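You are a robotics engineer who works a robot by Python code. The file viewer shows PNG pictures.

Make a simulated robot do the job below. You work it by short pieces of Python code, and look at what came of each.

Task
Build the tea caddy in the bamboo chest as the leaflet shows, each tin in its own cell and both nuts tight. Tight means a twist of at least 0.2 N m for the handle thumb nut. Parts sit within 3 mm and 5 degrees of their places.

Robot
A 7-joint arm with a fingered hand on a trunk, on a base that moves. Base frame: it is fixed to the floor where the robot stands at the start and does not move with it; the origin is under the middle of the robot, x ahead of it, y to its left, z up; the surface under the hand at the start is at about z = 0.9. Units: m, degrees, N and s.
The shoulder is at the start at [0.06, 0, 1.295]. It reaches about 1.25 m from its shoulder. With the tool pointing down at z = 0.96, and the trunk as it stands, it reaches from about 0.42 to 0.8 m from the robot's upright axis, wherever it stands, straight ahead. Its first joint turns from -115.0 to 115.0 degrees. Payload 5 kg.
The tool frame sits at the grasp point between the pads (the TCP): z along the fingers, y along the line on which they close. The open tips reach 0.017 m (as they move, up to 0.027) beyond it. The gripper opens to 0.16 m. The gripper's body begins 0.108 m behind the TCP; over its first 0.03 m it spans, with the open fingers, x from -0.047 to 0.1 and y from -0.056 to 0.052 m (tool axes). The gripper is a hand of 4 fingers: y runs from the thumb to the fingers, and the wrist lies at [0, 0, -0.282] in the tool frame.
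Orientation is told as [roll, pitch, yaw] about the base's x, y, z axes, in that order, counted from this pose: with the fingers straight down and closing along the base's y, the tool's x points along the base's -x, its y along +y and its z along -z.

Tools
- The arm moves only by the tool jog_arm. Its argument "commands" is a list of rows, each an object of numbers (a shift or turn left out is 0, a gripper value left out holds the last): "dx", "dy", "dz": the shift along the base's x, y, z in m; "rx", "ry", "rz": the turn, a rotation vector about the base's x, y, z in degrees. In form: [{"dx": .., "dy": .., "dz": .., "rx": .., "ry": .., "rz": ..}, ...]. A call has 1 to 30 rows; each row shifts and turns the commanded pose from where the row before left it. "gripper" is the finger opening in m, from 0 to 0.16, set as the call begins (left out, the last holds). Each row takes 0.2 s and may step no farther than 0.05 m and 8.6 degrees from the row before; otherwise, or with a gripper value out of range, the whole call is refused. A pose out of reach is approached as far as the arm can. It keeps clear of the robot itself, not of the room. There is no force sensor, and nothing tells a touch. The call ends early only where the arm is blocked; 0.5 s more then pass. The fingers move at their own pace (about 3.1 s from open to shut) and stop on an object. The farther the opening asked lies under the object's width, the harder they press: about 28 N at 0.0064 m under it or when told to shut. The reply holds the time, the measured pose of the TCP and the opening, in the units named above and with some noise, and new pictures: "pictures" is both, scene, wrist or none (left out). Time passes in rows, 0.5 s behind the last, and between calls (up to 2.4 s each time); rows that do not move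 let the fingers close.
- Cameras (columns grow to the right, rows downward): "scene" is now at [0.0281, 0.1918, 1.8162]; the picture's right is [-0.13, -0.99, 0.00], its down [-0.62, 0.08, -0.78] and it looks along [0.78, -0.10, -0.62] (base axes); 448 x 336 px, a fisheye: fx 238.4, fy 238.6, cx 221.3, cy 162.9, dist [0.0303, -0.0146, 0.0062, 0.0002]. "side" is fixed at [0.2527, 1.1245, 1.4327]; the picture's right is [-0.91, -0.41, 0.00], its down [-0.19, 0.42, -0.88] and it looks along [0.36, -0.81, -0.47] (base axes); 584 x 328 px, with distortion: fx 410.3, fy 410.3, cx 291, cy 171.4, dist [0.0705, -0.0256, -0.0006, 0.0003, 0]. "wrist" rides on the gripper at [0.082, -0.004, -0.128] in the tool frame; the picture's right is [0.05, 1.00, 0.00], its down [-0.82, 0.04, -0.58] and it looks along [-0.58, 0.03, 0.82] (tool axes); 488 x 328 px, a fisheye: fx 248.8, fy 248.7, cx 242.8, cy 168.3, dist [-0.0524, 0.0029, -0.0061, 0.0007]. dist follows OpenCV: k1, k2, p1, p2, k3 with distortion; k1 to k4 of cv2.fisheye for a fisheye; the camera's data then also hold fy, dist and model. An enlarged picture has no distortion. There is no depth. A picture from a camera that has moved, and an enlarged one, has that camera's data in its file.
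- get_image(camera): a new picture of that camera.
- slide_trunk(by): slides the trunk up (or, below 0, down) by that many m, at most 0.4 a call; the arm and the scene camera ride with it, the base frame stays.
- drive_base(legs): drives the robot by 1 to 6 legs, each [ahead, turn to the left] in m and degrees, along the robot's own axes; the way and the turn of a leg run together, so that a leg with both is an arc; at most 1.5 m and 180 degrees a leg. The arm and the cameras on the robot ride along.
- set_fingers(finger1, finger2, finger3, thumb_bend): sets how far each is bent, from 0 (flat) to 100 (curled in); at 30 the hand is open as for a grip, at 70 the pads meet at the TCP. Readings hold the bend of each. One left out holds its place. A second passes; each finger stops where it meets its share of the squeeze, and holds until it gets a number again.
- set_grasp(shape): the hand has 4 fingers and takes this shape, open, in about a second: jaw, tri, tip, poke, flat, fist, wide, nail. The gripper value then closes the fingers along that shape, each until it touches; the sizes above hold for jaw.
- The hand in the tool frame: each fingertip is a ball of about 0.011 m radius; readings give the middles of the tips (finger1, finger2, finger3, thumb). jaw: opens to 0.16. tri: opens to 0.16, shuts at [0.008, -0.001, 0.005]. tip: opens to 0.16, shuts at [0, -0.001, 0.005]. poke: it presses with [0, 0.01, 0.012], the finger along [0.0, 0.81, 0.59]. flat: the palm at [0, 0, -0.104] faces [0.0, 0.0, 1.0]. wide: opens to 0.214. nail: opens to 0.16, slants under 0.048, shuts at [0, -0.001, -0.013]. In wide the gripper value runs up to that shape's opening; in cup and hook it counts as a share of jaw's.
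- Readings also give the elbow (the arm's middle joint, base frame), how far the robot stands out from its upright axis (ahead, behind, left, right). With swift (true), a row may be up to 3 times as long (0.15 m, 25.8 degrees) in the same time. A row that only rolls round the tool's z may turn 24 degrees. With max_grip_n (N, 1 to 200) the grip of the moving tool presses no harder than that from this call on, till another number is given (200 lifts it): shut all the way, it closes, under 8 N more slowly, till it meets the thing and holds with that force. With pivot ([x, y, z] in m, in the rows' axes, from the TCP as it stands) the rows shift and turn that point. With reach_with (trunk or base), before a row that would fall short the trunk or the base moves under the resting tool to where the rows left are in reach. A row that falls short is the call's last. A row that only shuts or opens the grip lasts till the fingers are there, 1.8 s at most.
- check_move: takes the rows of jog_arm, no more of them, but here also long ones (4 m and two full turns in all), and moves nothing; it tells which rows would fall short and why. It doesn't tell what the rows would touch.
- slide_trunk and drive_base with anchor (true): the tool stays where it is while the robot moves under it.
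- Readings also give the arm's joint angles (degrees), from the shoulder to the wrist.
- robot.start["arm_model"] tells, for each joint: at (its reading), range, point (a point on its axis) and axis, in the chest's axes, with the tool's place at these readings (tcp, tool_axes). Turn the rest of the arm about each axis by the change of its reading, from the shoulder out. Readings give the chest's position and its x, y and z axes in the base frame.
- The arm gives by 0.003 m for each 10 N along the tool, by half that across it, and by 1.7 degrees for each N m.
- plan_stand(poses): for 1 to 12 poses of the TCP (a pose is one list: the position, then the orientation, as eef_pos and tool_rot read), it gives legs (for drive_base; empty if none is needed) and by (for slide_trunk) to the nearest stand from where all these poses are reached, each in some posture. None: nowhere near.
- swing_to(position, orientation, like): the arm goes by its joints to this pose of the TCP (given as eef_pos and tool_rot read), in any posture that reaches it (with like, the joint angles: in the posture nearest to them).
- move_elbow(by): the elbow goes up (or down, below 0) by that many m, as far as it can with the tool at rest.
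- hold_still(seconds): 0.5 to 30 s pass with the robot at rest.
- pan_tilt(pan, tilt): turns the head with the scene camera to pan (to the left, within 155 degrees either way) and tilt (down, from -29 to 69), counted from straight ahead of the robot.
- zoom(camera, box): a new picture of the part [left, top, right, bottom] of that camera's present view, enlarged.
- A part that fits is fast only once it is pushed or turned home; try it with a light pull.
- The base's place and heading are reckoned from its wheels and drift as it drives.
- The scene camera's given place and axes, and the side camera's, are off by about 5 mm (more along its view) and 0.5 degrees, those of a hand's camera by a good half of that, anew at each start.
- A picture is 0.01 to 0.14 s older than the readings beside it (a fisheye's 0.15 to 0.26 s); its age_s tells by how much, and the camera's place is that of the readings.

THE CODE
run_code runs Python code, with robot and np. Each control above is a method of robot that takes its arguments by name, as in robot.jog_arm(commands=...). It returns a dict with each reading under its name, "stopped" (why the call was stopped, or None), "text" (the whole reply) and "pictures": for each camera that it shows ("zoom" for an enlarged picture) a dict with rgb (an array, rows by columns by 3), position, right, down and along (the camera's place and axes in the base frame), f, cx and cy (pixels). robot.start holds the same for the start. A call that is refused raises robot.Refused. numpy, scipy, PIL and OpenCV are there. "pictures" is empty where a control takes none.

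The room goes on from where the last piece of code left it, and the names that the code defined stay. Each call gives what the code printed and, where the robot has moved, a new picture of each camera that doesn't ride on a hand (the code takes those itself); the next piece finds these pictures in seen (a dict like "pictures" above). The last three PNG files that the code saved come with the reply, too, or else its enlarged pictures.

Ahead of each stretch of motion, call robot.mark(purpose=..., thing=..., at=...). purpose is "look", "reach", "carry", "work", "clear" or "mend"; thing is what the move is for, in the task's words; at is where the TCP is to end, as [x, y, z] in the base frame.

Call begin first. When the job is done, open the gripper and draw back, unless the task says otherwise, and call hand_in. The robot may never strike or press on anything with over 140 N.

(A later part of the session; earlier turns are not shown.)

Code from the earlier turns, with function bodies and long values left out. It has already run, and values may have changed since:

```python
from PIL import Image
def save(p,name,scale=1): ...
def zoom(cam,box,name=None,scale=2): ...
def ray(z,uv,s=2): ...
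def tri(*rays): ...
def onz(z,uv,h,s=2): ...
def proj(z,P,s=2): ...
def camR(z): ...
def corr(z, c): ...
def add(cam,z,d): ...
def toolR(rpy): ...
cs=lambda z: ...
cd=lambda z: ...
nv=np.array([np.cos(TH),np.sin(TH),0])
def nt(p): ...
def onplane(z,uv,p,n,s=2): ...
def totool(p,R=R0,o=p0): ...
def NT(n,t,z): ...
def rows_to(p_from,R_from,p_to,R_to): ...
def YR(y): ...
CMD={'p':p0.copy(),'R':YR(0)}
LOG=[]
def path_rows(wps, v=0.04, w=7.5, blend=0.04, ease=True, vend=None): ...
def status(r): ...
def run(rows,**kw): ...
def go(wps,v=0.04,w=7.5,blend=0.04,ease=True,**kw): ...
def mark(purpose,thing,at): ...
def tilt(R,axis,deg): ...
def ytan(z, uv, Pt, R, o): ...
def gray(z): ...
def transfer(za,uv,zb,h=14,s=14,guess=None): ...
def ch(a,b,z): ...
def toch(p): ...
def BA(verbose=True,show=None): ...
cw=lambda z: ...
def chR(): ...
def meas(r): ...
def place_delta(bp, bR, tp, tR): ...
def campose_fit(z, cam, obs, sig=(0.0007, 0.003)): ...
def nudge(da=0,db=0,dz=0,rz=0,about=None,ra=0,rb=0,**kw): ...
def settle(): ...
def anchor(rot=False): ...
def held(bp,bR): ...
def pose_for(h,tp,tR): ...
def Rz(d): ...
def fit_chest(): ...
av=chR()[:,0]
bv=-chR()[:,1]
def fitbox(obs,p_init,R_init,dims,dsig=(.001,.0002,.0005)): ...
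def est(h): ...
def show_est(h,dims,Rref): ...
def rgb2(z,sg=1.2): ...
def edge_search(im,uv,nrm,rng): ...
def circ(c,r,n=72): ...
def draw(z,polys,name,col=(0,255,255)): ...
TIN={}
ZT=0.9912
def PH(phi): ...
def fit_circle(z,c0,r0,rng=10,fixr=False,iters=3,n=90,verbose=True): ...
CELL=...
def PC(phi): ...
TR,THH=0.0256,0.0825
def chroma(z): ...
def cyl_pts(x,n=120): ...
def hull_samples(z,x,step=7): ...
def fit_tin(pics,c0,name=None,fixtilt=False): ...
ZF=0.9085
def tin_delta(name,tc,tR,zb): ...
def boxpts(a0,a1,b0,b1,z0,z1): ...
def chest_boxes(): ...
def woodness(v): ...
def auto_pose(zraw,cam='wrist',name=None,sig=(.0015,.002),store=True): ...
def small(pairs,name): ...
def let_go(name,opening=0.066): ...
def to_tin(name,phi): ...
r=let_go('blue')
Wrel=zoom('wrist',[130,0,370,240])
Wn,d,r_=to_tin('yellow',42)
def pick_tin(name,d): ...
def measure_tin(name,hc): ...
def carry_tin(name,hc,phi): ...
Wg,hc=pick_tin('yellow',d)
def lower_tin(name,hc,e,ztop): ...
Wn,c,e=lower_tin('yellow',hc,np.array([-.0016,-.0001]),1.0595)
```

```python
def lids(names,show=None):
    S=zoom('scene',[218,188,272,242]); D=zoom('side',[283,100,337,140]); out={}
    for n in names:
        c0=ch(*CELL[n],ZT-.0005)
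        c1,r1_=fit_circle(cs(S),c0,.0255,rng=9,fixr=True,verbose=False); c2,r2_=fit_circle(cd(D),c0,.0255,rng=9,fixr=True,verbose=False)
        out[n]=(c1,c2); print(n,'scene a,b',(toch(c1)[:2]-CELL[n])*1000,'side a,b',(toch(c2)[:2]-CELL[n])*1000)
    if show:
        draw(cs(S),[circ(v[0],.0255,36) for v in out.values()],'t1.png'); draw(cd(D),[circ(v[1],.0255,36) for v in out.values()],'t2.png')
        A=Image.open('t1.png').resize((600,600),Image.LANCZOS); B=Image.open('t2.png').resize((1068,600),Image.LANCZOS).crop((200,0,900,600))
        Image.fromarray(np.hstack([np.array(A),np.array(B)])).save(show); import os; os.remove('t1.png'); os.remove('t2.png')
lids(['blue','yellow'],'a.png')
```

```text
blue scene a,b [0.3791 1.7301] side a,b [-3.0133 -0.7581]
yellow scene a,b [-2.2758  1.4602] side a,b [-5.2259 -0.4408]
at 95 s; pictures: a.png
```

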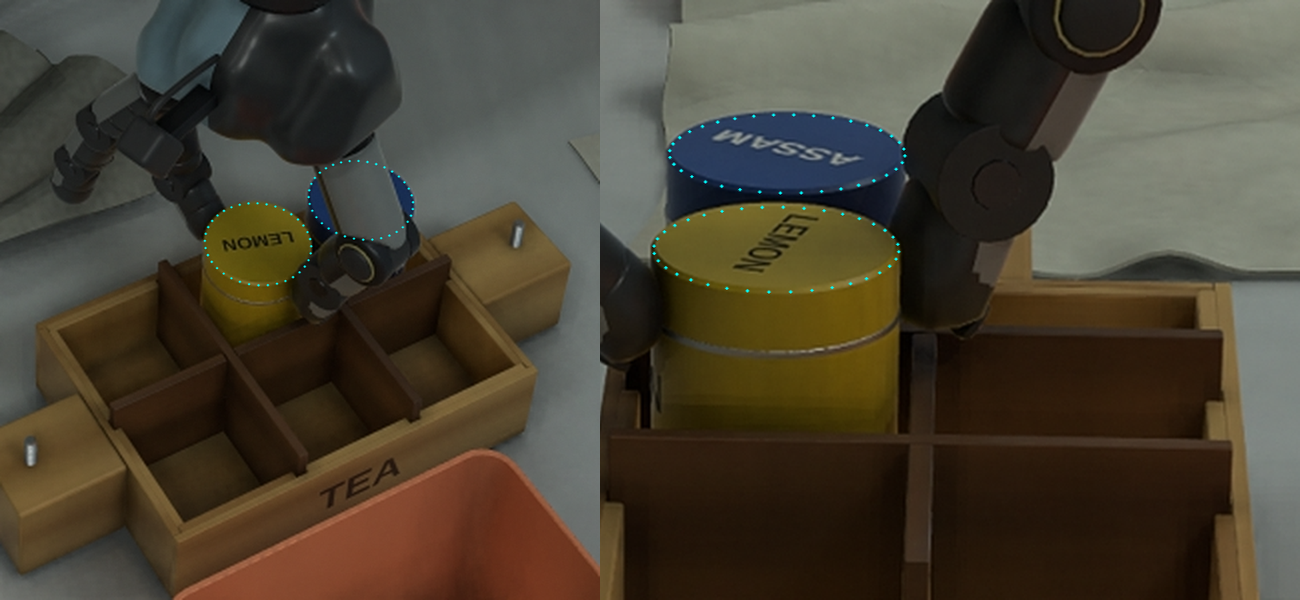

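```python
ZT=0.9922; THH=0.0835
for n in TIN: TIN[n][2]=ZT
r=nudge(da=0.0014,db=0.0004,dz=0.002)
r=let_go('yellow')
lids(['yellow'])
Wn,d,r_=to_tin('red',0)
small([Wn,zoom('side',[260,160,400,300])],'a.png')
```

```text
t 95.9 stopped None ntz [ 0.6617 -0.3108  0.9874] err mm [-0.3007 -3.1195  0.9   ] rot err [-0.2041  0.0913 -0.0796] w 0.046 bend [27.0, 59.0, 26.0, 58.0]
  joints [3.6, 43.8, 6.2, 102.2, -8.0, 34.5, -31.8] elbow ntz [ 0.3833 -0.2066  1.6248]
t 97.6 stopped None ntz [ 0.6617 -0.3108  0.987 ] err mm [-0.3007 -3.1195  0.5   ] rot err [-0.1268  0.1547 -0.0794] w 0.0661 bend [4.0, 54.0, 3.0, 54.0]
  joints [3.6, 43.8, 6.2, 102.2, -8.0, 34.5, -31.8] elbow ntz [ 0.3833 -0.2066  1.6248]
yellow scene a,b [1.0122 0.3744] side a,b [-2.6199 -0.0503]
t 101.9 stopped None ntz [0.6236 0.2924 1.0236] err mm [-2.0797 -2.1603  0.4   ] rot err [ 0.1799  0.0874 -0.2   ] w 0.0661 bend [2.0, 54.0, 3.0, 53.0]
  joints [-51.8, 39.2, 4.4, 105.1, -4.4, 35.8, 33.0] elbow ntz [0.3675 0.1297 1.6563]
t 102.4 stopped None ntz [0.6234 0.2925 1.0239] err mm [-2.2797 -2.1603  0.7   ] rot err [ 0.1799  0.0874 -0.2   ] w 0.0661 bend [2.0, 54.0, 3.0, 53.0]
  joints [-51.8, 39.1, 4.4, 105.2, -4.4, 35.7, 32.9] elbow ntz [0.3675 0.1297 1.6563]
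circle nt [0.6224 0.293  0.9922] r 0.0253 inl 59 / 90
shift nt [-0.001   0.0005  0.    ]
at 102 s; pictures: scene, side, a.png
```

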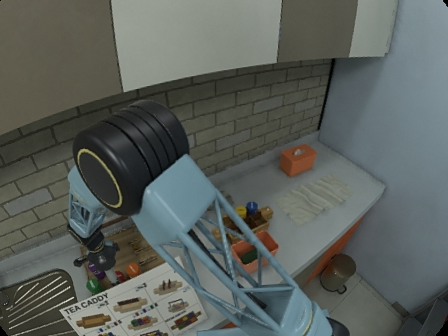

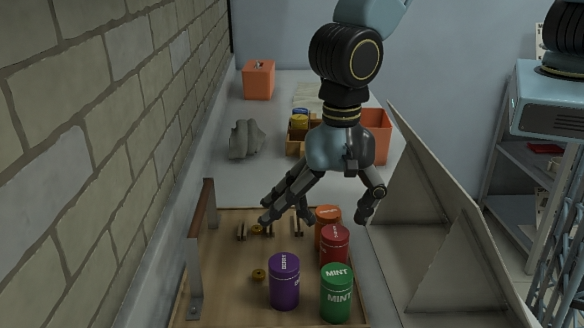

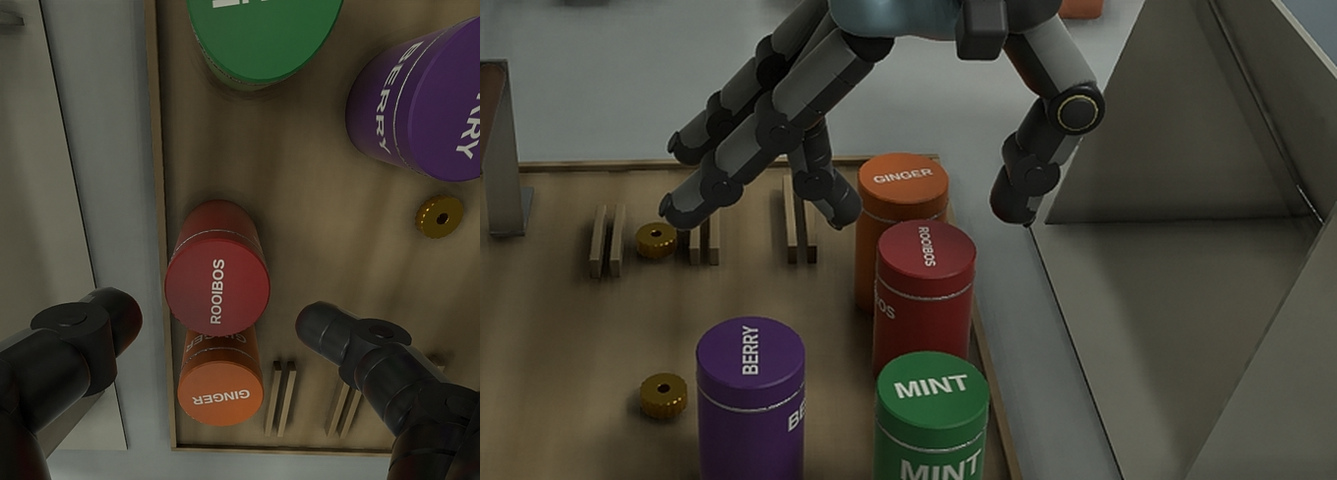

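```python
def pick_tin(name,d):
    R=CMD['R']; pg=CMD['p']+d+0.0015*R[:,1]; pg[2]=ZT-0.0045
    r=go([(pg+[0,0,.018],R),(pg,R)],v=0.015,blend=0.008)
    r=run([{}],gripper=0.042,max_grip_n=12); print(r['fingertips'])
    Wg=zoom('wrist',[150,50,350,250]); pm,Rm=meas(r)
    c,r_=fit_circle(cw(Wg),np.r_[(pm-0.002*Rm[:,1])[:2],ZT-.0005],.0258); hc=Rm.T@(c-pm); print('in hand',hc)
    assert 0.043<r['width']<0.052 and abs(hc[0])<0.004 and abs(hc[1]+.002)<0.004
    return Wg,hc
def measure_tin(name,hc):
    pm,Rm=meas(LOG[-1][1])
    Ww=zoom('wrist',[70,0,420,260]); auto_pose(Ww)
    Wn=zoom('wrist',[130,0,370,240]); z=cw(Wn)
    c,r_=fit_circle(z,pm+Rm@hc,.0259)
    c=z['position']+(c-z['position'])*0.0257/r_    # height from the lid's known size
    e=toch(c)[:2]-CELL[name]; print(name,'lid off centre mm',e*1000,'z',c[2])
    return Wn,c,e
Wg,hc=pick_tin('red',d)
Wn,c,e,tc,tR=carry_tin('red',hc,5)
small([Wg,Wn],'a.png')
```

```text
t 103.5 stopped None ntz [0.6239 0.2936 0.988 ] err mm [-2.4967 -1.5833  0.3   ] rot err [ 0.1798  0.0875 -0.1   ] w 0.0661 bend [2.0, 54.0, 3.0, 53.0]
  joints [-52.1, 42.4, 4.1, 105.0, -4.7, 32.6, 33.2] elbow ntz [0.3856 0.1365 1.6342]
t 105.0 stopped None ntz [0.6235 0.2935 0.988 ] err mm [-2.7967 -1.8833  0.3   ] rot err [ 0.2699  0.131  -0.2   ] w 0.0487 bend [12.0, 59.0, 12.0, 57.0]
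  joints [-52.1, 42.4, 4.1, 105.1, -4.7, 32.5, 33.2] elbow ntz [0.3856 0.1365 1.6342]
[[0.0303, 0.1131, -0.0053], [0.0003, 0.033, 0.0057], [-0.0292, 0.1121, -0.0051], [0.0002, -0.037, 0.0041]]
circle nt [0.6231 0.2942 0.9917] r 0.0257 inl 75 / 90
in hand [ 0.0008 -0.0004 -0.0037]
t 106.0 stopped None ntz [0.6243 0.2939 1.0039] err mm [-2.2967 -1.1833  1.2   ] rot err [ 0.3598  0.1747 -0.2   ] w 0.048 bend [20.0, 59.0, 26.0, 57.0]
  joints [-51.9, 41.0, 4.2, 105.2, -4.6, 33.8, 33.1] elbow ntz [0.3758 0.133  1.643 ]
t 110.4 stopped None ntz [ 0.6636 -0.2504  1.0543] err mm [-1.8452 -3.1108  0.3   ] rot err [-0.044   0.0898 -0.5794] w 0.0466 bend [27.0, 59.0, 27.0, 58.0]
  joints [-3.8, 36.4, 2.7, 105.5, -2.7, 38.2, -17.9] elbow ntz [ 0.3631 -0.15    1.6717]
t 110.9 stopped None ntz [ 0.6636 -0.2503  1.0544] err mm [-1.8452 -3.0108  0.4   ] rot err [-0.044   0.0898 -0.5794] w 0.0466 bend [27.0, 59.0, 27.0, 58.0]
  joints [-3.8, 36.4, 2.7, 105.6, -2.7, 38.2, -17.8] elbow ntz [ 0.3631 -0.15    1.6717]
auto pose [ 2.141   1.1567 -0.8337] [-0.0916  0.0074  0.019 ] n 33 med mm 0.15
circle nt [ 0.6635 -0.2495  1.0581] r 0.0257 inl 60 / 90
red lid off centre mm [-1.9549 -2.5276] z 1.0581156608027102
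tin bottom [0.0608 0.0278 0.9736] top [0.0603 0.0298 1.0571] inliers 61 / 85
at 111 s; pictures: scene, side, b.png, a.png
```

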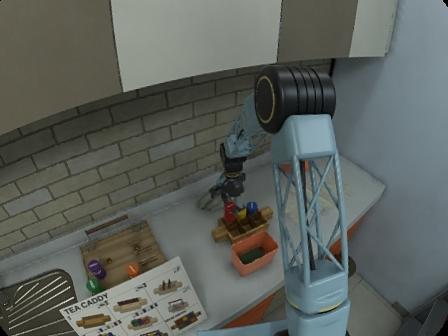

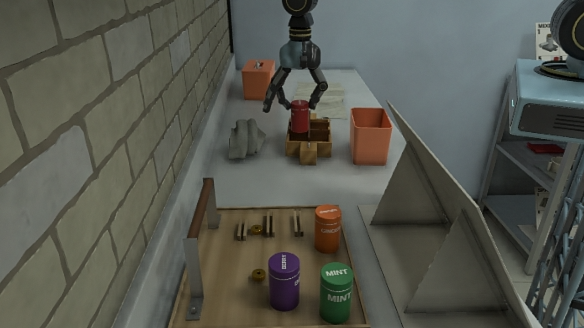

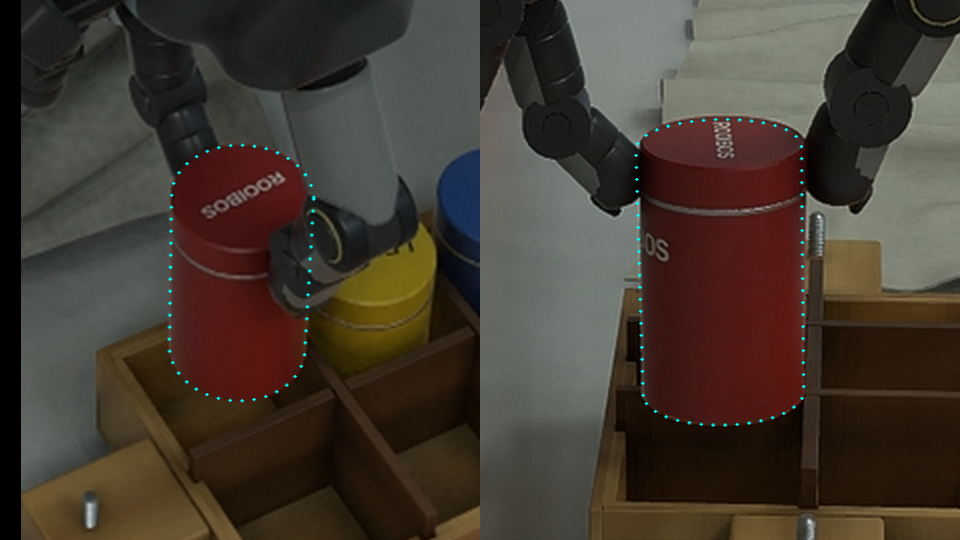

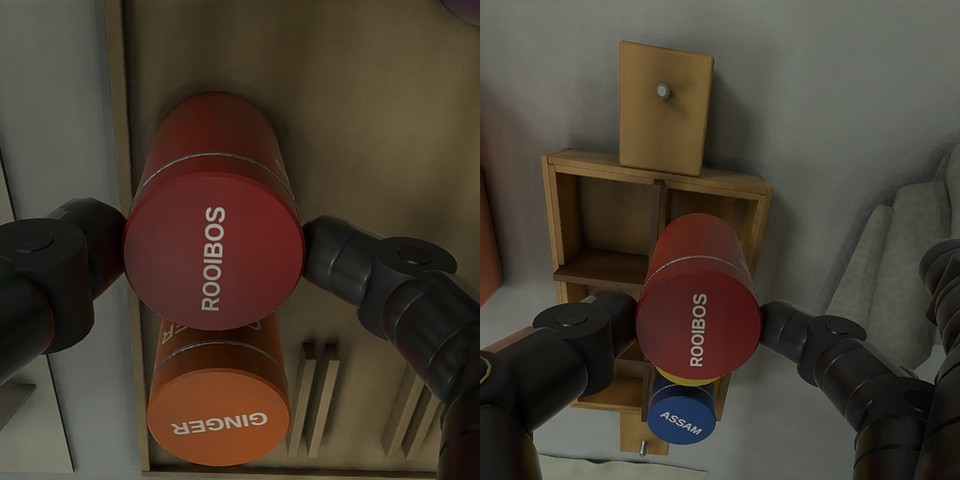

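```python
Wn,c,e=lower_tin('red',hc,np.array([-.0018,-.0028]),1.0576)
lids(['red'])
small([Wn,zoom('side',[280,90,340,160])],'a.png')
```

```text
t 113.0 stopped None ntz [ 0.666  -0.2486  0.9885] err mm [-2.3963 -3.1076  1.1   ] rot err [-0.1338  0.0458 -0.5795] w 0.0466 bend [27.0, 59.0, 27.0, 58.0]
  joints [-4.2, 42.2, 2.4, 105.3, -3.1, 32.6, -17.3] elbow ntz [ 0.3954 -0.1591  1.6332]
[[0.0299, 0.0951, 0.0052], [0.0003, 0.033, 0.0057], [-0.0298, 0.0953, 0.0048], [0.0002, -0.037, 0.0041]]
auto pose [ 0.6788  0.9693 -0.0732] [-0.2414  0.0121 -0.0187] n 60 med mm 0.19
circle nt [ 0.666  -0.2481  0.9922] r 0.026 inl 57 / 90
red lid off centre mm [ 0.4252 -0.1784] z 0.9935174660054686
red scene a,b [-0.3936  1.4973] side a,b [-3.7401  0.2616]
at 113 s; pictures: scene, side, a.png
```

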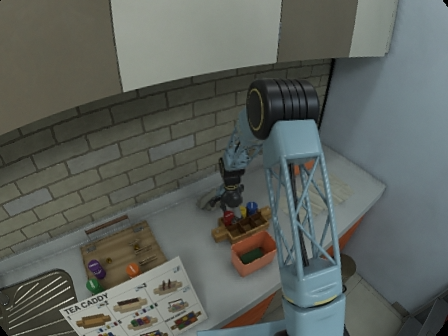

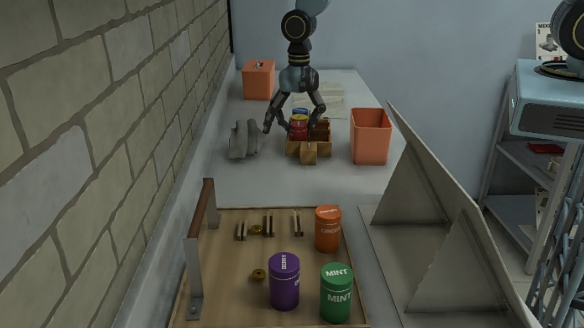

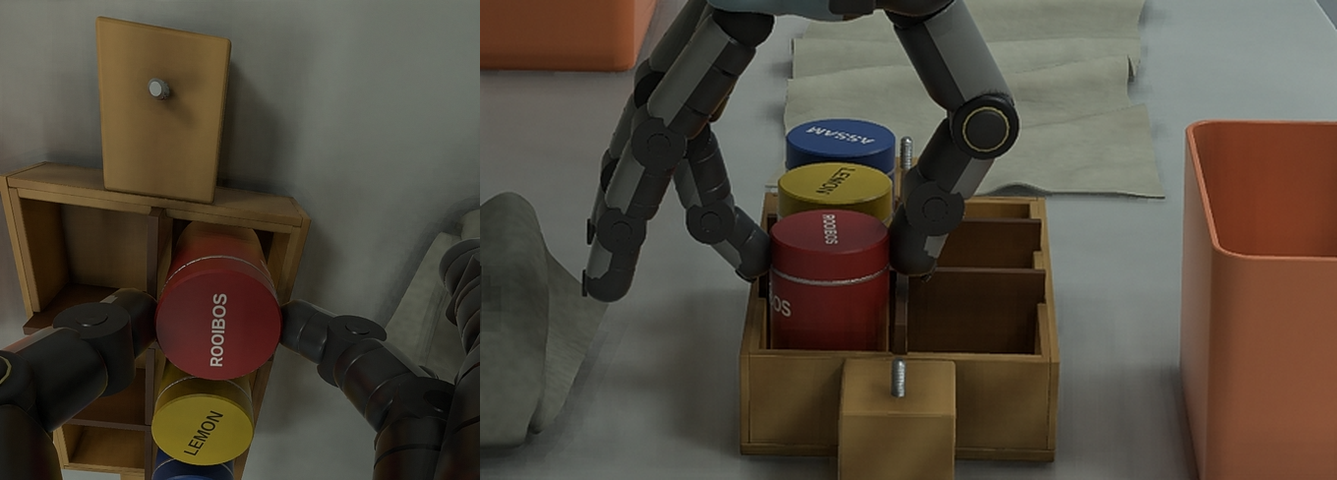

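```python
r=let_go('red')
Wn,d,r_=to_tin('purple',90)
assert np.linalg.norm(d)<0.006 and abs(r_-.0257)<.001
Wg,hc=pick_tin('purple',d)
Wn2,c,e,tc,tR=carry_tin('purple',hc,98)
small([Wn,Wg,Wn2],'a.png')
```

```text
t 114.7 stopped None ntz [ 0.6671 -0.2492  0.9873] err mm [-1.1963 -3.1076 -0.1   ] rot err [-0.044   0.0898 -0.5794] w 0.0661 bend [1.0, 54.0, 2.0, 53.0]
  joints [-4.2, 42.3, 2.4, 105.3, -3.1, 32.5, -17.3] elbow ntz [ 0.3945 -0.1614  1.6354]
t 119.2 stopped None ntz [0.7152 0.3697 1.0211] err mm [-1.9723 -4.3868 -2.1   ] rot err [-0.0437  0.09   -0.2   ] w 0.0662 bend [5.0, 54.0, 2.0, 53.0]
  joints [-41.6, 51.7, 24.1, 84.2, -24.9, 49.5, -41.9] elbow ntz [0.4509 0.1028 1.5737]
t 119.7 stopped None ntz [0.7154 0.3698 1.0209] err mm [-1.8723 -4.1868 -2.3   ] rot err [ 0.1364  0.1772 -0.3002] w 0.0662 bend [5.0, 54.0, 2.0, 53.0]
  joints [-41.5, 51.7, 24.2, 84.2, -24.8, 49.4, -41.9] elbow ntz [0.4509 0.1028 1.5737]
circle nt [0.7188 0.3742 0.9922] r 0.0258 inl 78 / 90
shift nt [0.0034 0.0044 0.    ]
t 120.8 stopped None ntz [0.7188 0.3761 0.9876] err mm [-2.0636 -3.8422 -0.1   ] rot err [ 0.0928  0.2672 -0.3003] w 0.0662 bend [5.0, 54.0, 2.0, 53.0]
  joints [-42.6, 54.7, 23.2, 82.9, -25.6, 47.7, -41.3] elbow ntz [0.4604 0.1116 1.5503]
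t 122.1 stopped None ntz [0.7191 0.3762 0.9872] err mm [-1.8636 -3.5422 -0.5   ] rot err [ 0.1364  0.1772 -0.3002] w 0.047 bend [16.0, 59.0, 14.0, 58.0]
  joints [-42.6, 54.7, 23.2, 82.9, -25.7, 47.6, -41.3] elbow ntz [0.4604 0.1116 1.5503]
[[0.0303, 0.1077, -0.002], [-0.0003, 0.0329, 0.0067], [-0.0294, 0.109, -0.0043], [0.0004, -0.0353, 0.0039]]
circle nt [0.7178 0.375  0.9917] r 0.0257 inl 81 / 90
in hand [ 0.0013 -0.0012 -0.0045]
t 122.9 stopped None ntz [0.7176 0.3763 1.0027] err mm [-3.2636 -4.1422  0.    ] rot err [ 0.0464  0.1336 -0.3001] w 0.0467 bend [26.0, 59.0, 25.0, 58.0]
  joints [-42.3, 53.5, 23.6, 83.1, -25.3, 48.6, -41.5] elbow ntz [0.4582 0.1084 1.5615]
t 128.0 stopped None ntz [ 0.5968 -0.3025  1.0534] err mm [-3.4306 -0.8627 -0.6   ] rot err [ 0.0872  0.0489 -0.1794] w 0.0467 bend [26.0, 59.0, 26.0, 58.0]
  joints [20.6, 35.7, 24.7, 111.7, -23.5, 37.6, -100.3] elbow ntz [ 0.2888 -0.2487  1.6769]
t 128.5 stopped None ntz [ 0.5965 -0.3024  1.0537] err mm [-3.7306 -0.8627 -0.3   ] rot err [ 0.0872  0.0489 -0.1794] w 0.0467 bend [26.0, 59.0, 26.0, 58.0]
  joints [20.6, 35.7, 24.7, 111.8, -23.5, 37.5, -100.3] elbow ntz [ 0.2889 -0.2492  1.6764]
auto pose [ 0.2677 -0.5445 -0.3909] [-0.0272 -0.0119  0.0554] n 48 med mm 0.21
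circle nt [ 0.5963 -0.3044  1.0582] r 0.0253 inl 58 / 90
purple lid off centre mm [ 0.1908 -1.5495] z 1.0563085656255051
tin bottom [-0.0009 -0.0343  0.9746] top [-0.0016 -0.0341  1.0581] inliers 62 / 69
at 128 s; pictures: scene, side, b.png, a.png
```

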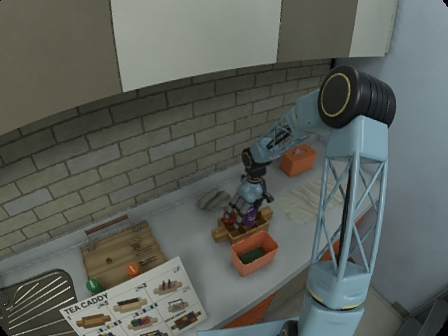

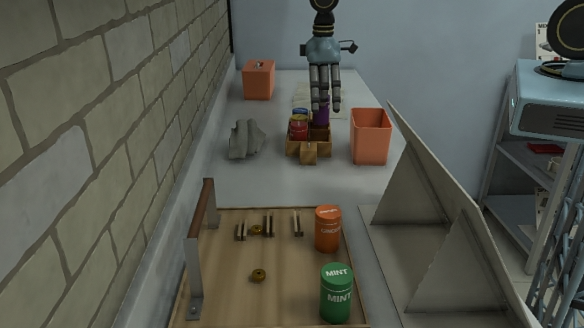

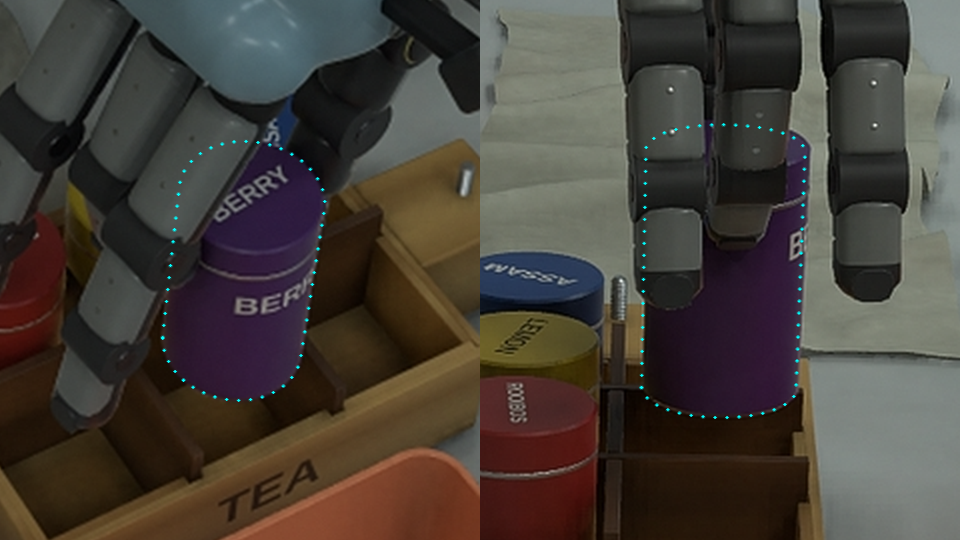

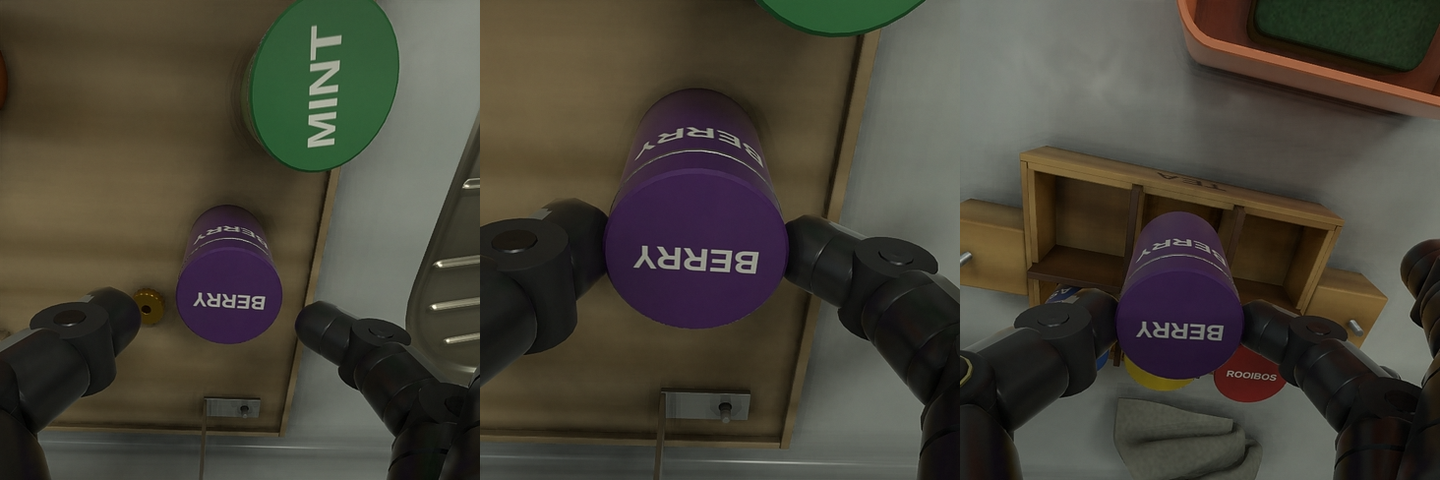

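```python
Wn,c,e=lower_tin('purple',hc,np.array([-.0005,-.0029]),1.058)
lids(['purple'])
small([Wn,zoom('side',[280,90,340,160])],'a.png')
```

```text
t 130.6 stopped None ntz [ 0.5993 -0.306   0.9865] err mm [-2.1488 -4.3854 -0.5   ] rot err [ 0.0872  0.0489 -0.1794] w 0.0471 bend [26.0, 59.0, 26.0, 58.0]
  joints [17.2, 41.6, 20.4, 111.3, -25.9, 31.7, -98.5] elbow ntz [ 0.3263 -0.2657  1.6424]
[[0.03, 0.0956, 0.0043], [-0.0003, 0.0329, 0.0067], [-0.0304, 0.0955, 0.0055], [0.0004, -0.0353, 0.0039]]
auto pose [0.4137 0.0421 0.1148] [-0.0301 -0.1011 -0.0728] n 55 med mm 0.19
circle nt [ 0.5998 -0.3062  0.991 ] r 0.0263 inl 45 / 90
purple lid off centre mm [-1.8325 -0.6409] z 0.9936134444470281
purple scene a,b [-2.278   1.6786] side a,b [-1.8221 -1.1402]
at 131 s; pictures: scene, side, a.png
```

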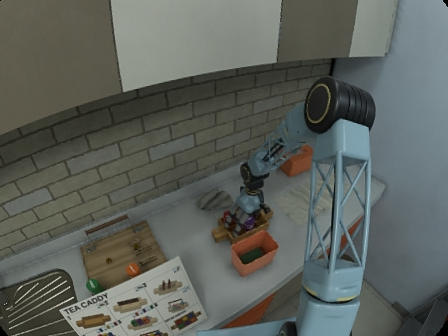

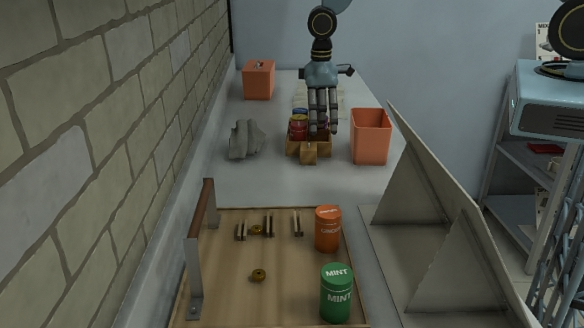

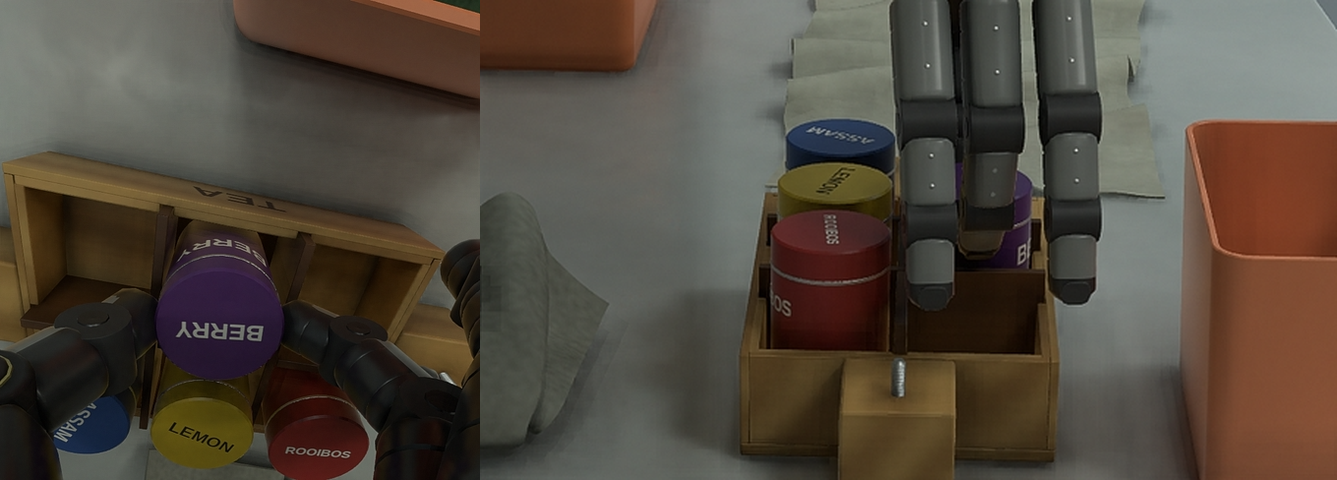

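```python
r=nudge(da=0.0014,db=0.0006,dz=0.001)
r=let_go('purple')
Wn,c,e=measure_tin('purple',hc)
Wn,d,r_=to_tin('green',42)
assert np.linalg.norm(d)<0.007 and abs(r_-.0257)<.001
Wg,hc=pick_tin('green',d)
Wn2,c,e,tc,tR=carry_tin('green',hc,47)
small([Wn,Wg,Wn2],'a.png')
```

```text
t 131.2 stopped None ntz [ 0.5994 -0.3042  0.989 ] err mm [-2.8972 -4.2078  1.    ] rot err [ 0.0872  0.0489 -0.1794] w 0.0471 bend [26.0, 59.0, 26.0, 58.0]
  joints [17.1, 41.5, 20.4, 111.3, -25.9, 31.8, -98.3] elbow ntz [ 0.3279 -0.2634  1.6418]
t 132.7 stopped None ntz [ 0.5995 -0.304   0.989 ] err mm [-2.8972 -4.0078  1.    ] rot err [ 0.0872  0.0489 -0.1794] w 0.0657 bend [4.0, 54.0, 3.0, 53.0]
  joints [17.0, 41.5, 20.4, 111.3, -25.9, 31.7, -98.3] elbow ntz [ 0.3294 -0.2599  1.6401]
auto pose [-0.7412 -0.0382 -1.6523] [-0.0493 -0.0812 -0.0476] n 63 med mm 0.19
circle nt [ 0.5985 -0.3058  0.9935] r 0.0257 inl 59 / 90
purple lid off centre mm [-1.2557 -0.5147] z 0.9937312309616853
t 137.6 stopped None ntz [0.6317 0.4002 1.0236] err mm [-3.728 -2.507  0.4  ] rot err [-0.0927  0.0375 -0.1   ] w 0.0658 bend [2.0, 54.0, 2.0, 53.0]
  joints [-54.5, 45.0, 11.2, 93.8, -11.6, 42.4, 3.2] elbow ntz [0.3862 0.1656 1.6194]
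t 138.1 stopped None ntz [0.6318 0.4005 1.0234] err mm [-3.728 -2.207  0.2  ] rot err [-0.0553  0.1302  0.0001] w 0.0658 bend [2.0, 54.0, 2.0, 53.0]
  joints [-54.5, 45.0, 11.2, 93.8, -11.6, 42.4, 3.1] elbow ntz [0.3862 0.1656 1.6194]
circle nt [0.6345 0.4002 0.9922] r 0.0256 inl 72 / 90
shift nt [ 0.0027 -0.0003  0.    ]
t 139.4 stopped None ntz [0.636  0.4008 0.9872] err mm [-3.2779 -2.4612 -0.5   ] rot err [-0.0553  0.1302  0.0001] w 0.0658 bend [2.0, 54.0, 2.0, 53.0]
  joints [-54.8, 48.1, 10.6, 93.3, -12.2, 39.9, 3.4] elbow ntz [0.4009 0.1721 1.5973]
t 140.7 stopped None ntz [0.636  0.4007 0.9872] err mm [-3.1779 -2.4612 -0.5   ] rot err [-0.0553  0.1302  0.0001] w 0.047 bend [6.0, 59.0, 4.0, 58.0]
  joints [-54.8, 48.1, 10.6, 93.3, -12.2, 39.9, 3.4] elbow ntz [0.4009 0.1721 1.5973]
[[0.0296, 0.1197, -0.0106], [0.0005, 0.0312, 0.006], [-0.0301, 0.1213, -0.0114], [-0.0002, -0.0372, 0.0045]]
circle nt [0.633  0.4005 0.9917] r 0.0255 inl 72 / 90
in hand [ 0.0018 -0.0024 -0.0045]
t 141.5 stopped None ntz [0.6362 0.4    1.002 ] err mm [-2.6779 -3.0612 -0.7   ] rot err [ 0.0375  0.0927 -0.    ] w 0.047 bend [22.0, 59.0, 20.0, 58.0]
  joints [-54.6, 46.9, 10.9, 93.3, -12.0, 40.9, 3.2] elbow ntz [0.3941 0.1699 1.6029]
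t 146.2 stopped None ntz [ 0.6017 -0.2451  1.0527] err mm [-3.6172 -4.7008 -1.3   ] rot err [-0.0185  0.2228 -0.3792] w 0.047 bend [27.0, 59.0, 27.0, 58.0]
  joints [3.0, 32.2, 9.0, 114.8, -8.6, 33.8, -56.2] elbow ntz [ 0.3195 -0.1703  1.696 ]
t 146.7 stopped None ntz [ 0.6016 -0.2449  1.053 ] err mm [-3.7172 -4.6008 -1.    ] rot err [-0.0557  0.13   -0.3793] w 0.047 bend [27.0, 59.0, 27.0, 58.0]
  joints [3.0, 32.1, 9.0, 114.9, -8.6, 33.8, -56.1] elbow ntz [ 0.3195 -0.1703  1.696 ]
auto pose [ 0.4563  0.0852 -0.7938] [-0.04    0.02   -0.0844] n 30 med mm 0.31
circle nt [ 0.5998 -0.2435  1.0575] r 0.0257 inl 64 / 90
green lid off centre mm [-1.1936 -4.0611] z 1.0573944414867849
tin bottom [ 0.0608 -0.0359  0.9737] top [ 0.0605 -0.0333  1.0572] inliers 79 / 97
at 147 s; pictures: scene, side, b.png, a.png
```

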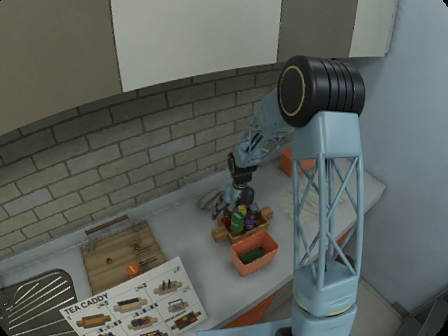

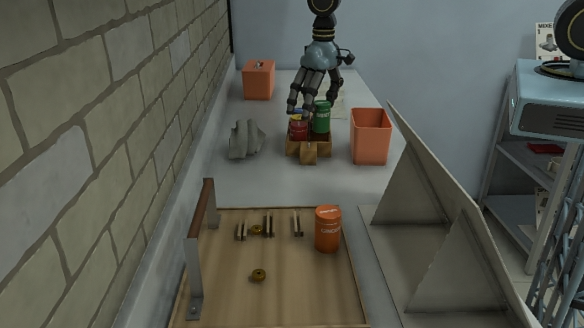

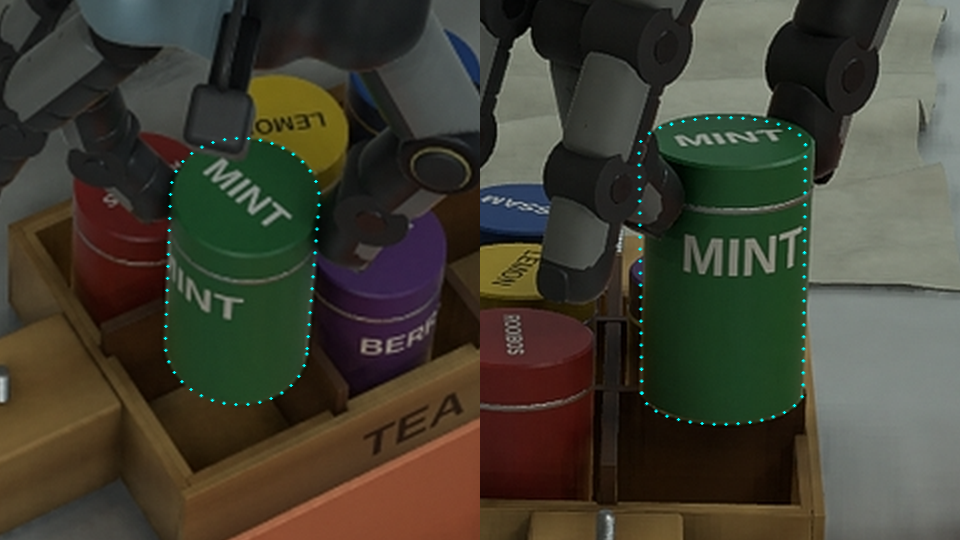

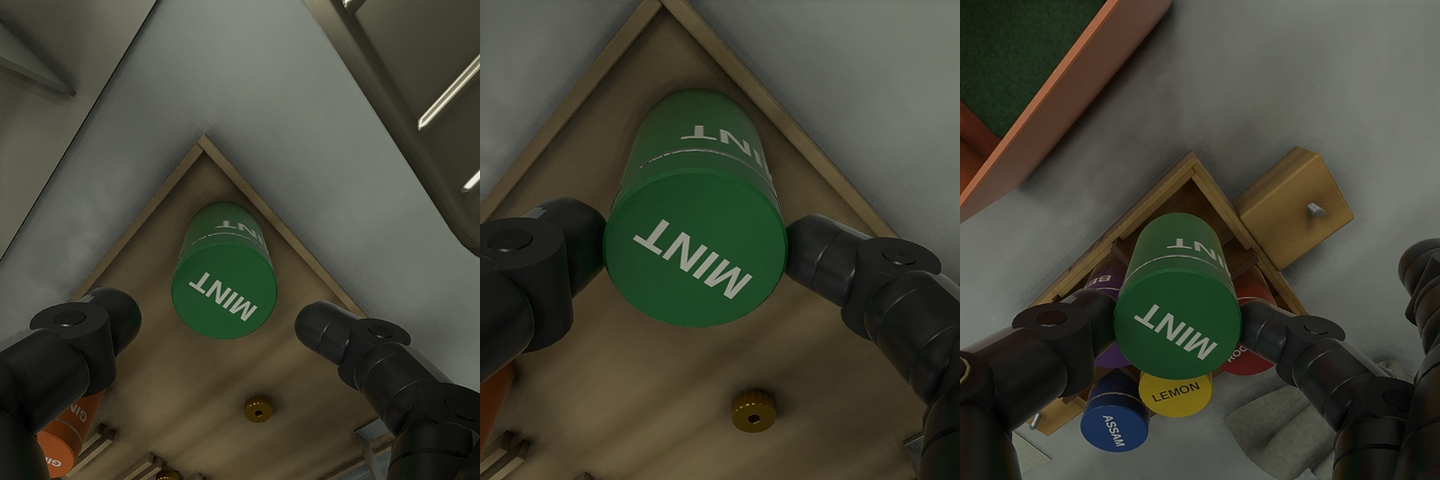

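```python
def lower_tin(name,hc,e,ztop,rz=0):
    d=-(e[0]*av+e[1]*bv); pA=CMD['p']+d; pA[2]=CMD['p'][2]-(ztop-THH-ZF)-0.001; R=Rz(rz)@CMD['R']
    rows=path_rows([(np.r_[pA[:2],CMD['p'][2]-.005],R),(pA+[0,0,.006],R)],v=0.011,w=2.5,blend=0.002)+[{'dz':-.003},{'dz':-.003},{}]
    r=run(rows); print(r['fingertips'])
    return measure_tin(name,hc)
Wn,c,e=lower_tin('green',hc,np.array([-.0016,-.0042]),1.0574,rz=-3.5)
lids(['green'])
small([Wn,zoom('side',[280,90,340,160])],'a.png')
```

```text
t 148.9 stopped None ntz [ 0.6091 -0.2421  0.9876] err mm [-1.5449 -1.8218 -0.    ] rot err [ 0.1283  0.2712 -0.3794] w 0.047 bend [27.0, 59.0, 27.0, 58.0]
  joints [0.9, 38.7, 6.9, 114.1, -9.2, 27.9, -51.9] elbow ntz [ 0.3634 -0.1789  1.6562]
[[0.0295, 0.0946, 0.005], [0.0005, 0.0312, 0.006], [-0.03, 0.0942, 0.0047], [-0.0002, -0.0372, 0.0045]]
auto pose [ 1.1791  2.4743 -3.1174] [-0.0437  0.0382 -0.0853] n 37 med mm 0.16
circle nt [ 0.6075 -0.2432  0.9921] r 0.0263 inl 51 / 90
green lid off centre mm [0.8334 2.5149] z 0.9946661932513907
green scene a,b [-0.3392  4.417 ] side a,b [-2.4819  2.2521]
at 149 s; pictures: scene, side, a.png
```

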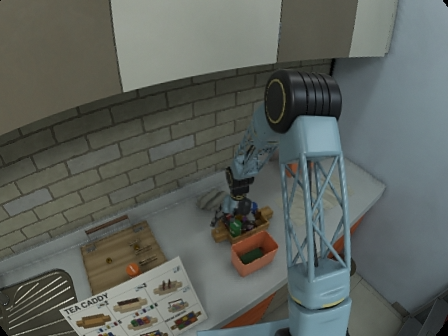

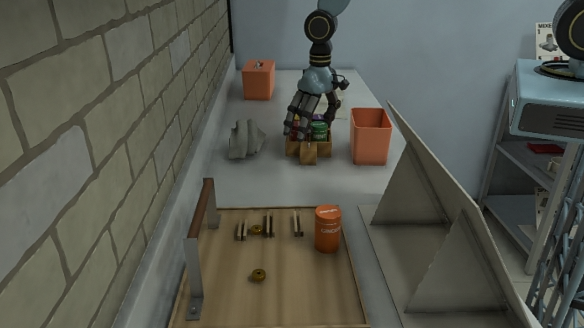

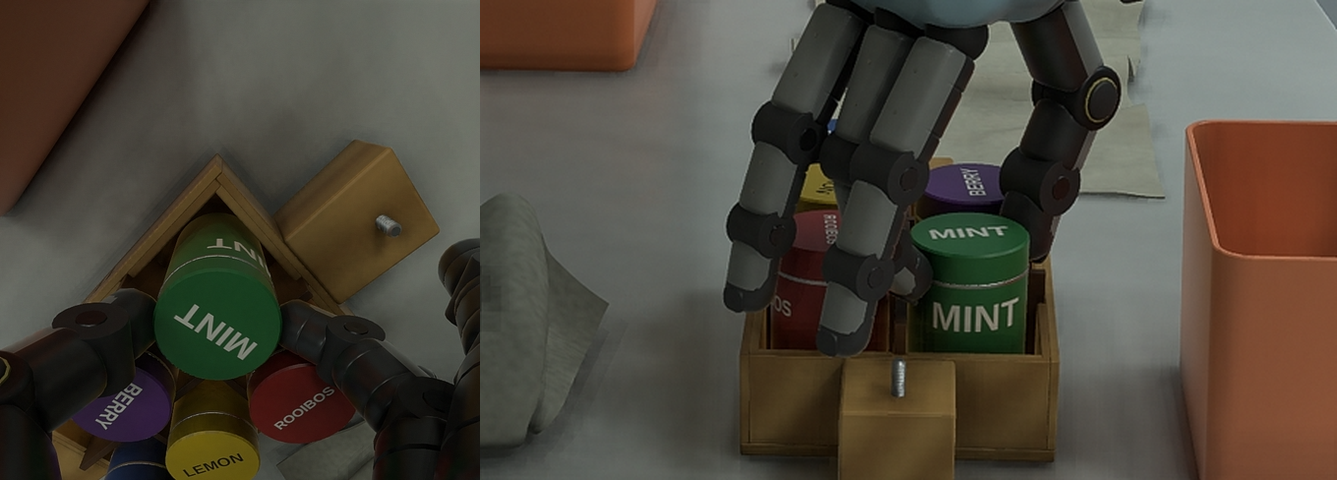

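```python
r=nudge(db=-0.002,dz=0.001)
r=settle()
Wn,c,e=measure_tin('green',hc); lids(['green'])
```

```text
t 149.6 stopped None ntz [ 0.6063 -0.2431  0.988 ] err mm [-1.7825 -3.1927 -0.6   ] rot err [ 0.1283  0.2712 -0.3794] w 0.047 bend [27.0, 59.0, 27.0, 58.0]
  joints [1.1, 38.5, 6.9, 114.5, -9.2, 27.7, -52.1] elbow ntz [ 0.3624 -0.1769  1.6575]
t 150.1 stopped None ntz [ 0.6063 -0.2432  0.9881] err mm [-1.6825 -3.2927 -0.5   ] rot err [ 0.1283  0.2712 -0.3794] w 0.047 bend [27.0, 59.0, 27.0, 58.0]
  joints [1.1, 38.5, 6.9, 114.4, -9.2, 27.8, -52.1] elbow ntz [ 0.3624 -0.1769  1.6575]
auto pose [ 1.6482 -0.0136  0.1297] [-0.0353  0.0361 -0.1064] n 37 med mm 0.01
circle nt [ 0.6043 -0.2434  0.9926] r 0.0261 inl 52 / 90
green lid off centre mm [-0.0069 -0.3484] z 0.9942482134824543
green scene a,b [-0.9445  1.8449] side a,b [-5.161  -0.4245]
at 150 s; pictures: scene, side, 303_zoom.png, 304_zoom.png, 305_zoom.png
```

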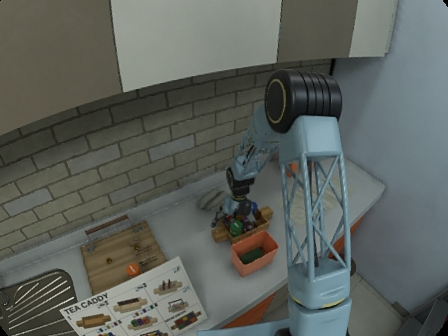

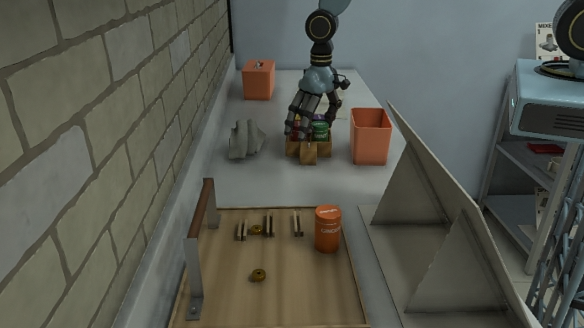

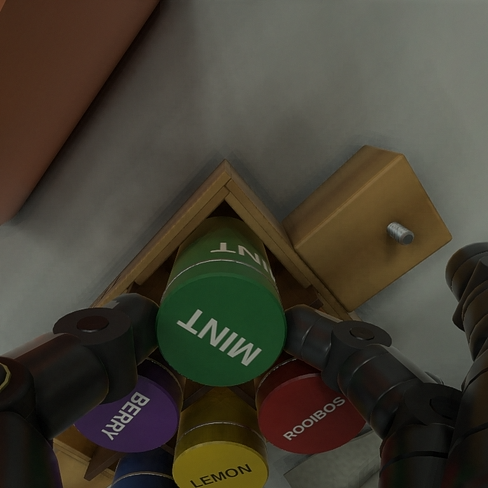

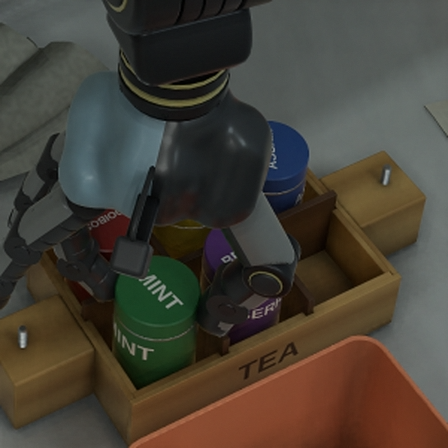

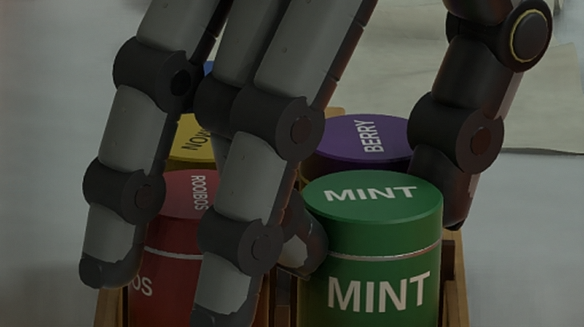

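```python
r=let_go('green',0.064)
Wn,d,r_=to_tin('orange',-40)
assert np.linalg.norm(d)<0.007 and abs(r_-.0257)<.001
Wg,hc=pick_tin('orange',d)
Wn2,c,e,tc,tR=carry_tin('orange',hc,-43)
small([Wn,Wg,Wn2],'a.png')
```

```text
t 151.6 stopped None ntz [ 0.6065 -0.2432  0.988 ] err mm [-1.5825 -3.1927 -0.6   ] rot err [ 0.1283  0.2712 -0.3794] w 0.0645 bend [3.0, 54.0, 2.0, 54.0]
  joints [1.1, 38.5, 6.9, 114.4, -9.2, 27.7, -52.1] elbow ntz [ 0.3621 -0.1798  1.659 ]
t 155.4 stopped None ntz [0.626  0.2235 1.022 ] err mm [-3.9597 -3.5882 -1.2   ] rot err [-0.0724  0.1215 -0.4001] w 0.0659 bend [1.0, 54.0, 5.0, 53.0]
  joints [-57.7, 37.6, -10.4, 109.7, 11.6, 33.7, 54.1] elbow ntz [0.3442 0.144  1.6647]
t 155.9 stopped None ntz [0.6261 0.2234 1.0221] err mm [-3.8597 -3.6882 -1.1   ] rot err [-0.0724  0.1215 -0.4001] w 0.0659 bend [1.0, 54.0, 5.0, 53.0]
  joints [-57.7, 37.6, -10.3, 109.8, 11.6, 33.7, 54.1] elbow ntz [0.3442 0.144  1.6647]
circle nt [0.6271 0.2262 0.9922] r 0.0254 inl 76 / 90
shift nt [0.001  0.0028 0.    ]
t 157.0 stopped None ntz [0.6292 0.2243 0.9891] err mm [-2.6061 -4.122   1.4   ] rot err [-0.0483  0.2183 -0.2002] w 0.0659 bend [1.0, 54.0, 5.0, 53.0]
  joints [-56.9, 40.9, -9.4, 109.1, 12.3, 31.0, 53.5] elbow ntz [0.365  0.1531 1.6436]
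t 158.7 stopped None ntz [0.6295 0.2242 0.9892] err mm [-2.3061 -4.022   1.5   ] rot err [ 0.0969 -0.0245 -0.4   ] w 0.0475 bend [14.0, 59.0, 15.0, 58.0]
  joints [-56.9, 40.9, -9.4, 109.2, 12.3, 31.0, 53.5] elbow ntz [0.365  0.1531 1.6436]
[[0.0298, 0.1086, -0.0024], [0.0009, 0.0319, 0.0058], [-0.0295, 0.1087, -0.0031], [-0.0001, -0.0367, 0.0036]]
circle nt [0.6282 0.2257 0.9917] r 0.0249 inl 81 / 90
in hand [ 0.0003 -0.0019 -0.0025]
t 159.6 stopped None ntz [0.6283 0.2249 1.0025] err mm [-3.7061 -3.922  -0.2   ] rot err [ 0.0969 -0.0245 -0.4   ] w 0.0474 bend [23.0, 59.0, 27.0, 58.0]
  joints [-57.2, 39.5, -9.8, 109.3, 12.0, 32.2, 53.8] elbow ntz [0.3559 0.1472 1.6522]
t 164.1 stopped None ntz [ 0.5908 -0.3704  1.0537] err mm [-2.7914 -3.929  -0.3   ] rot err [-0.0181 -0.3157 -0.1797] w 0.0473 bend [24.0, 59.0, 27.0, 58.0]
  joints [-5.6, 36.4, -15.8, 107.5, 15.2, 37.8, 2.5] elbow ntz [ 0.3584 -0.1519  1.6755]
t 164.6 stopped None ntz [ 0.5908 -0.3702  1.0539] err mm [-2.8914 -3.729  -0.1   ] rot err [ 0.0378 -0.4456 -0.1801] w 0.0473 bend [24.0, 59.0, 27.0, 58.0]
  joints [-5.6, 36.4, -15.8, 107.5, 15.2, 37.8, 2.5] elbow ntz [ 0.3589 -0.1516  1.6707]
auto pose [ 1.9855 -1.7833 -0.6952] [-0.0102  0.0295  0.0617] n 79 med mm 0.05
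circle nt [ 0.5923 -0.3694  1.0564] r 0.0251 inl 90 / 90
orange lid off centre mm [-4.39   -2.5629] z 1.0536209523731261
tin bottom [-0.0633 -0.0326  0.9747] top [-0.0649 -0.0312  1.0582] inliers 44 / 64
at 165 s; pictures: scene, side, b.png, a.png
```

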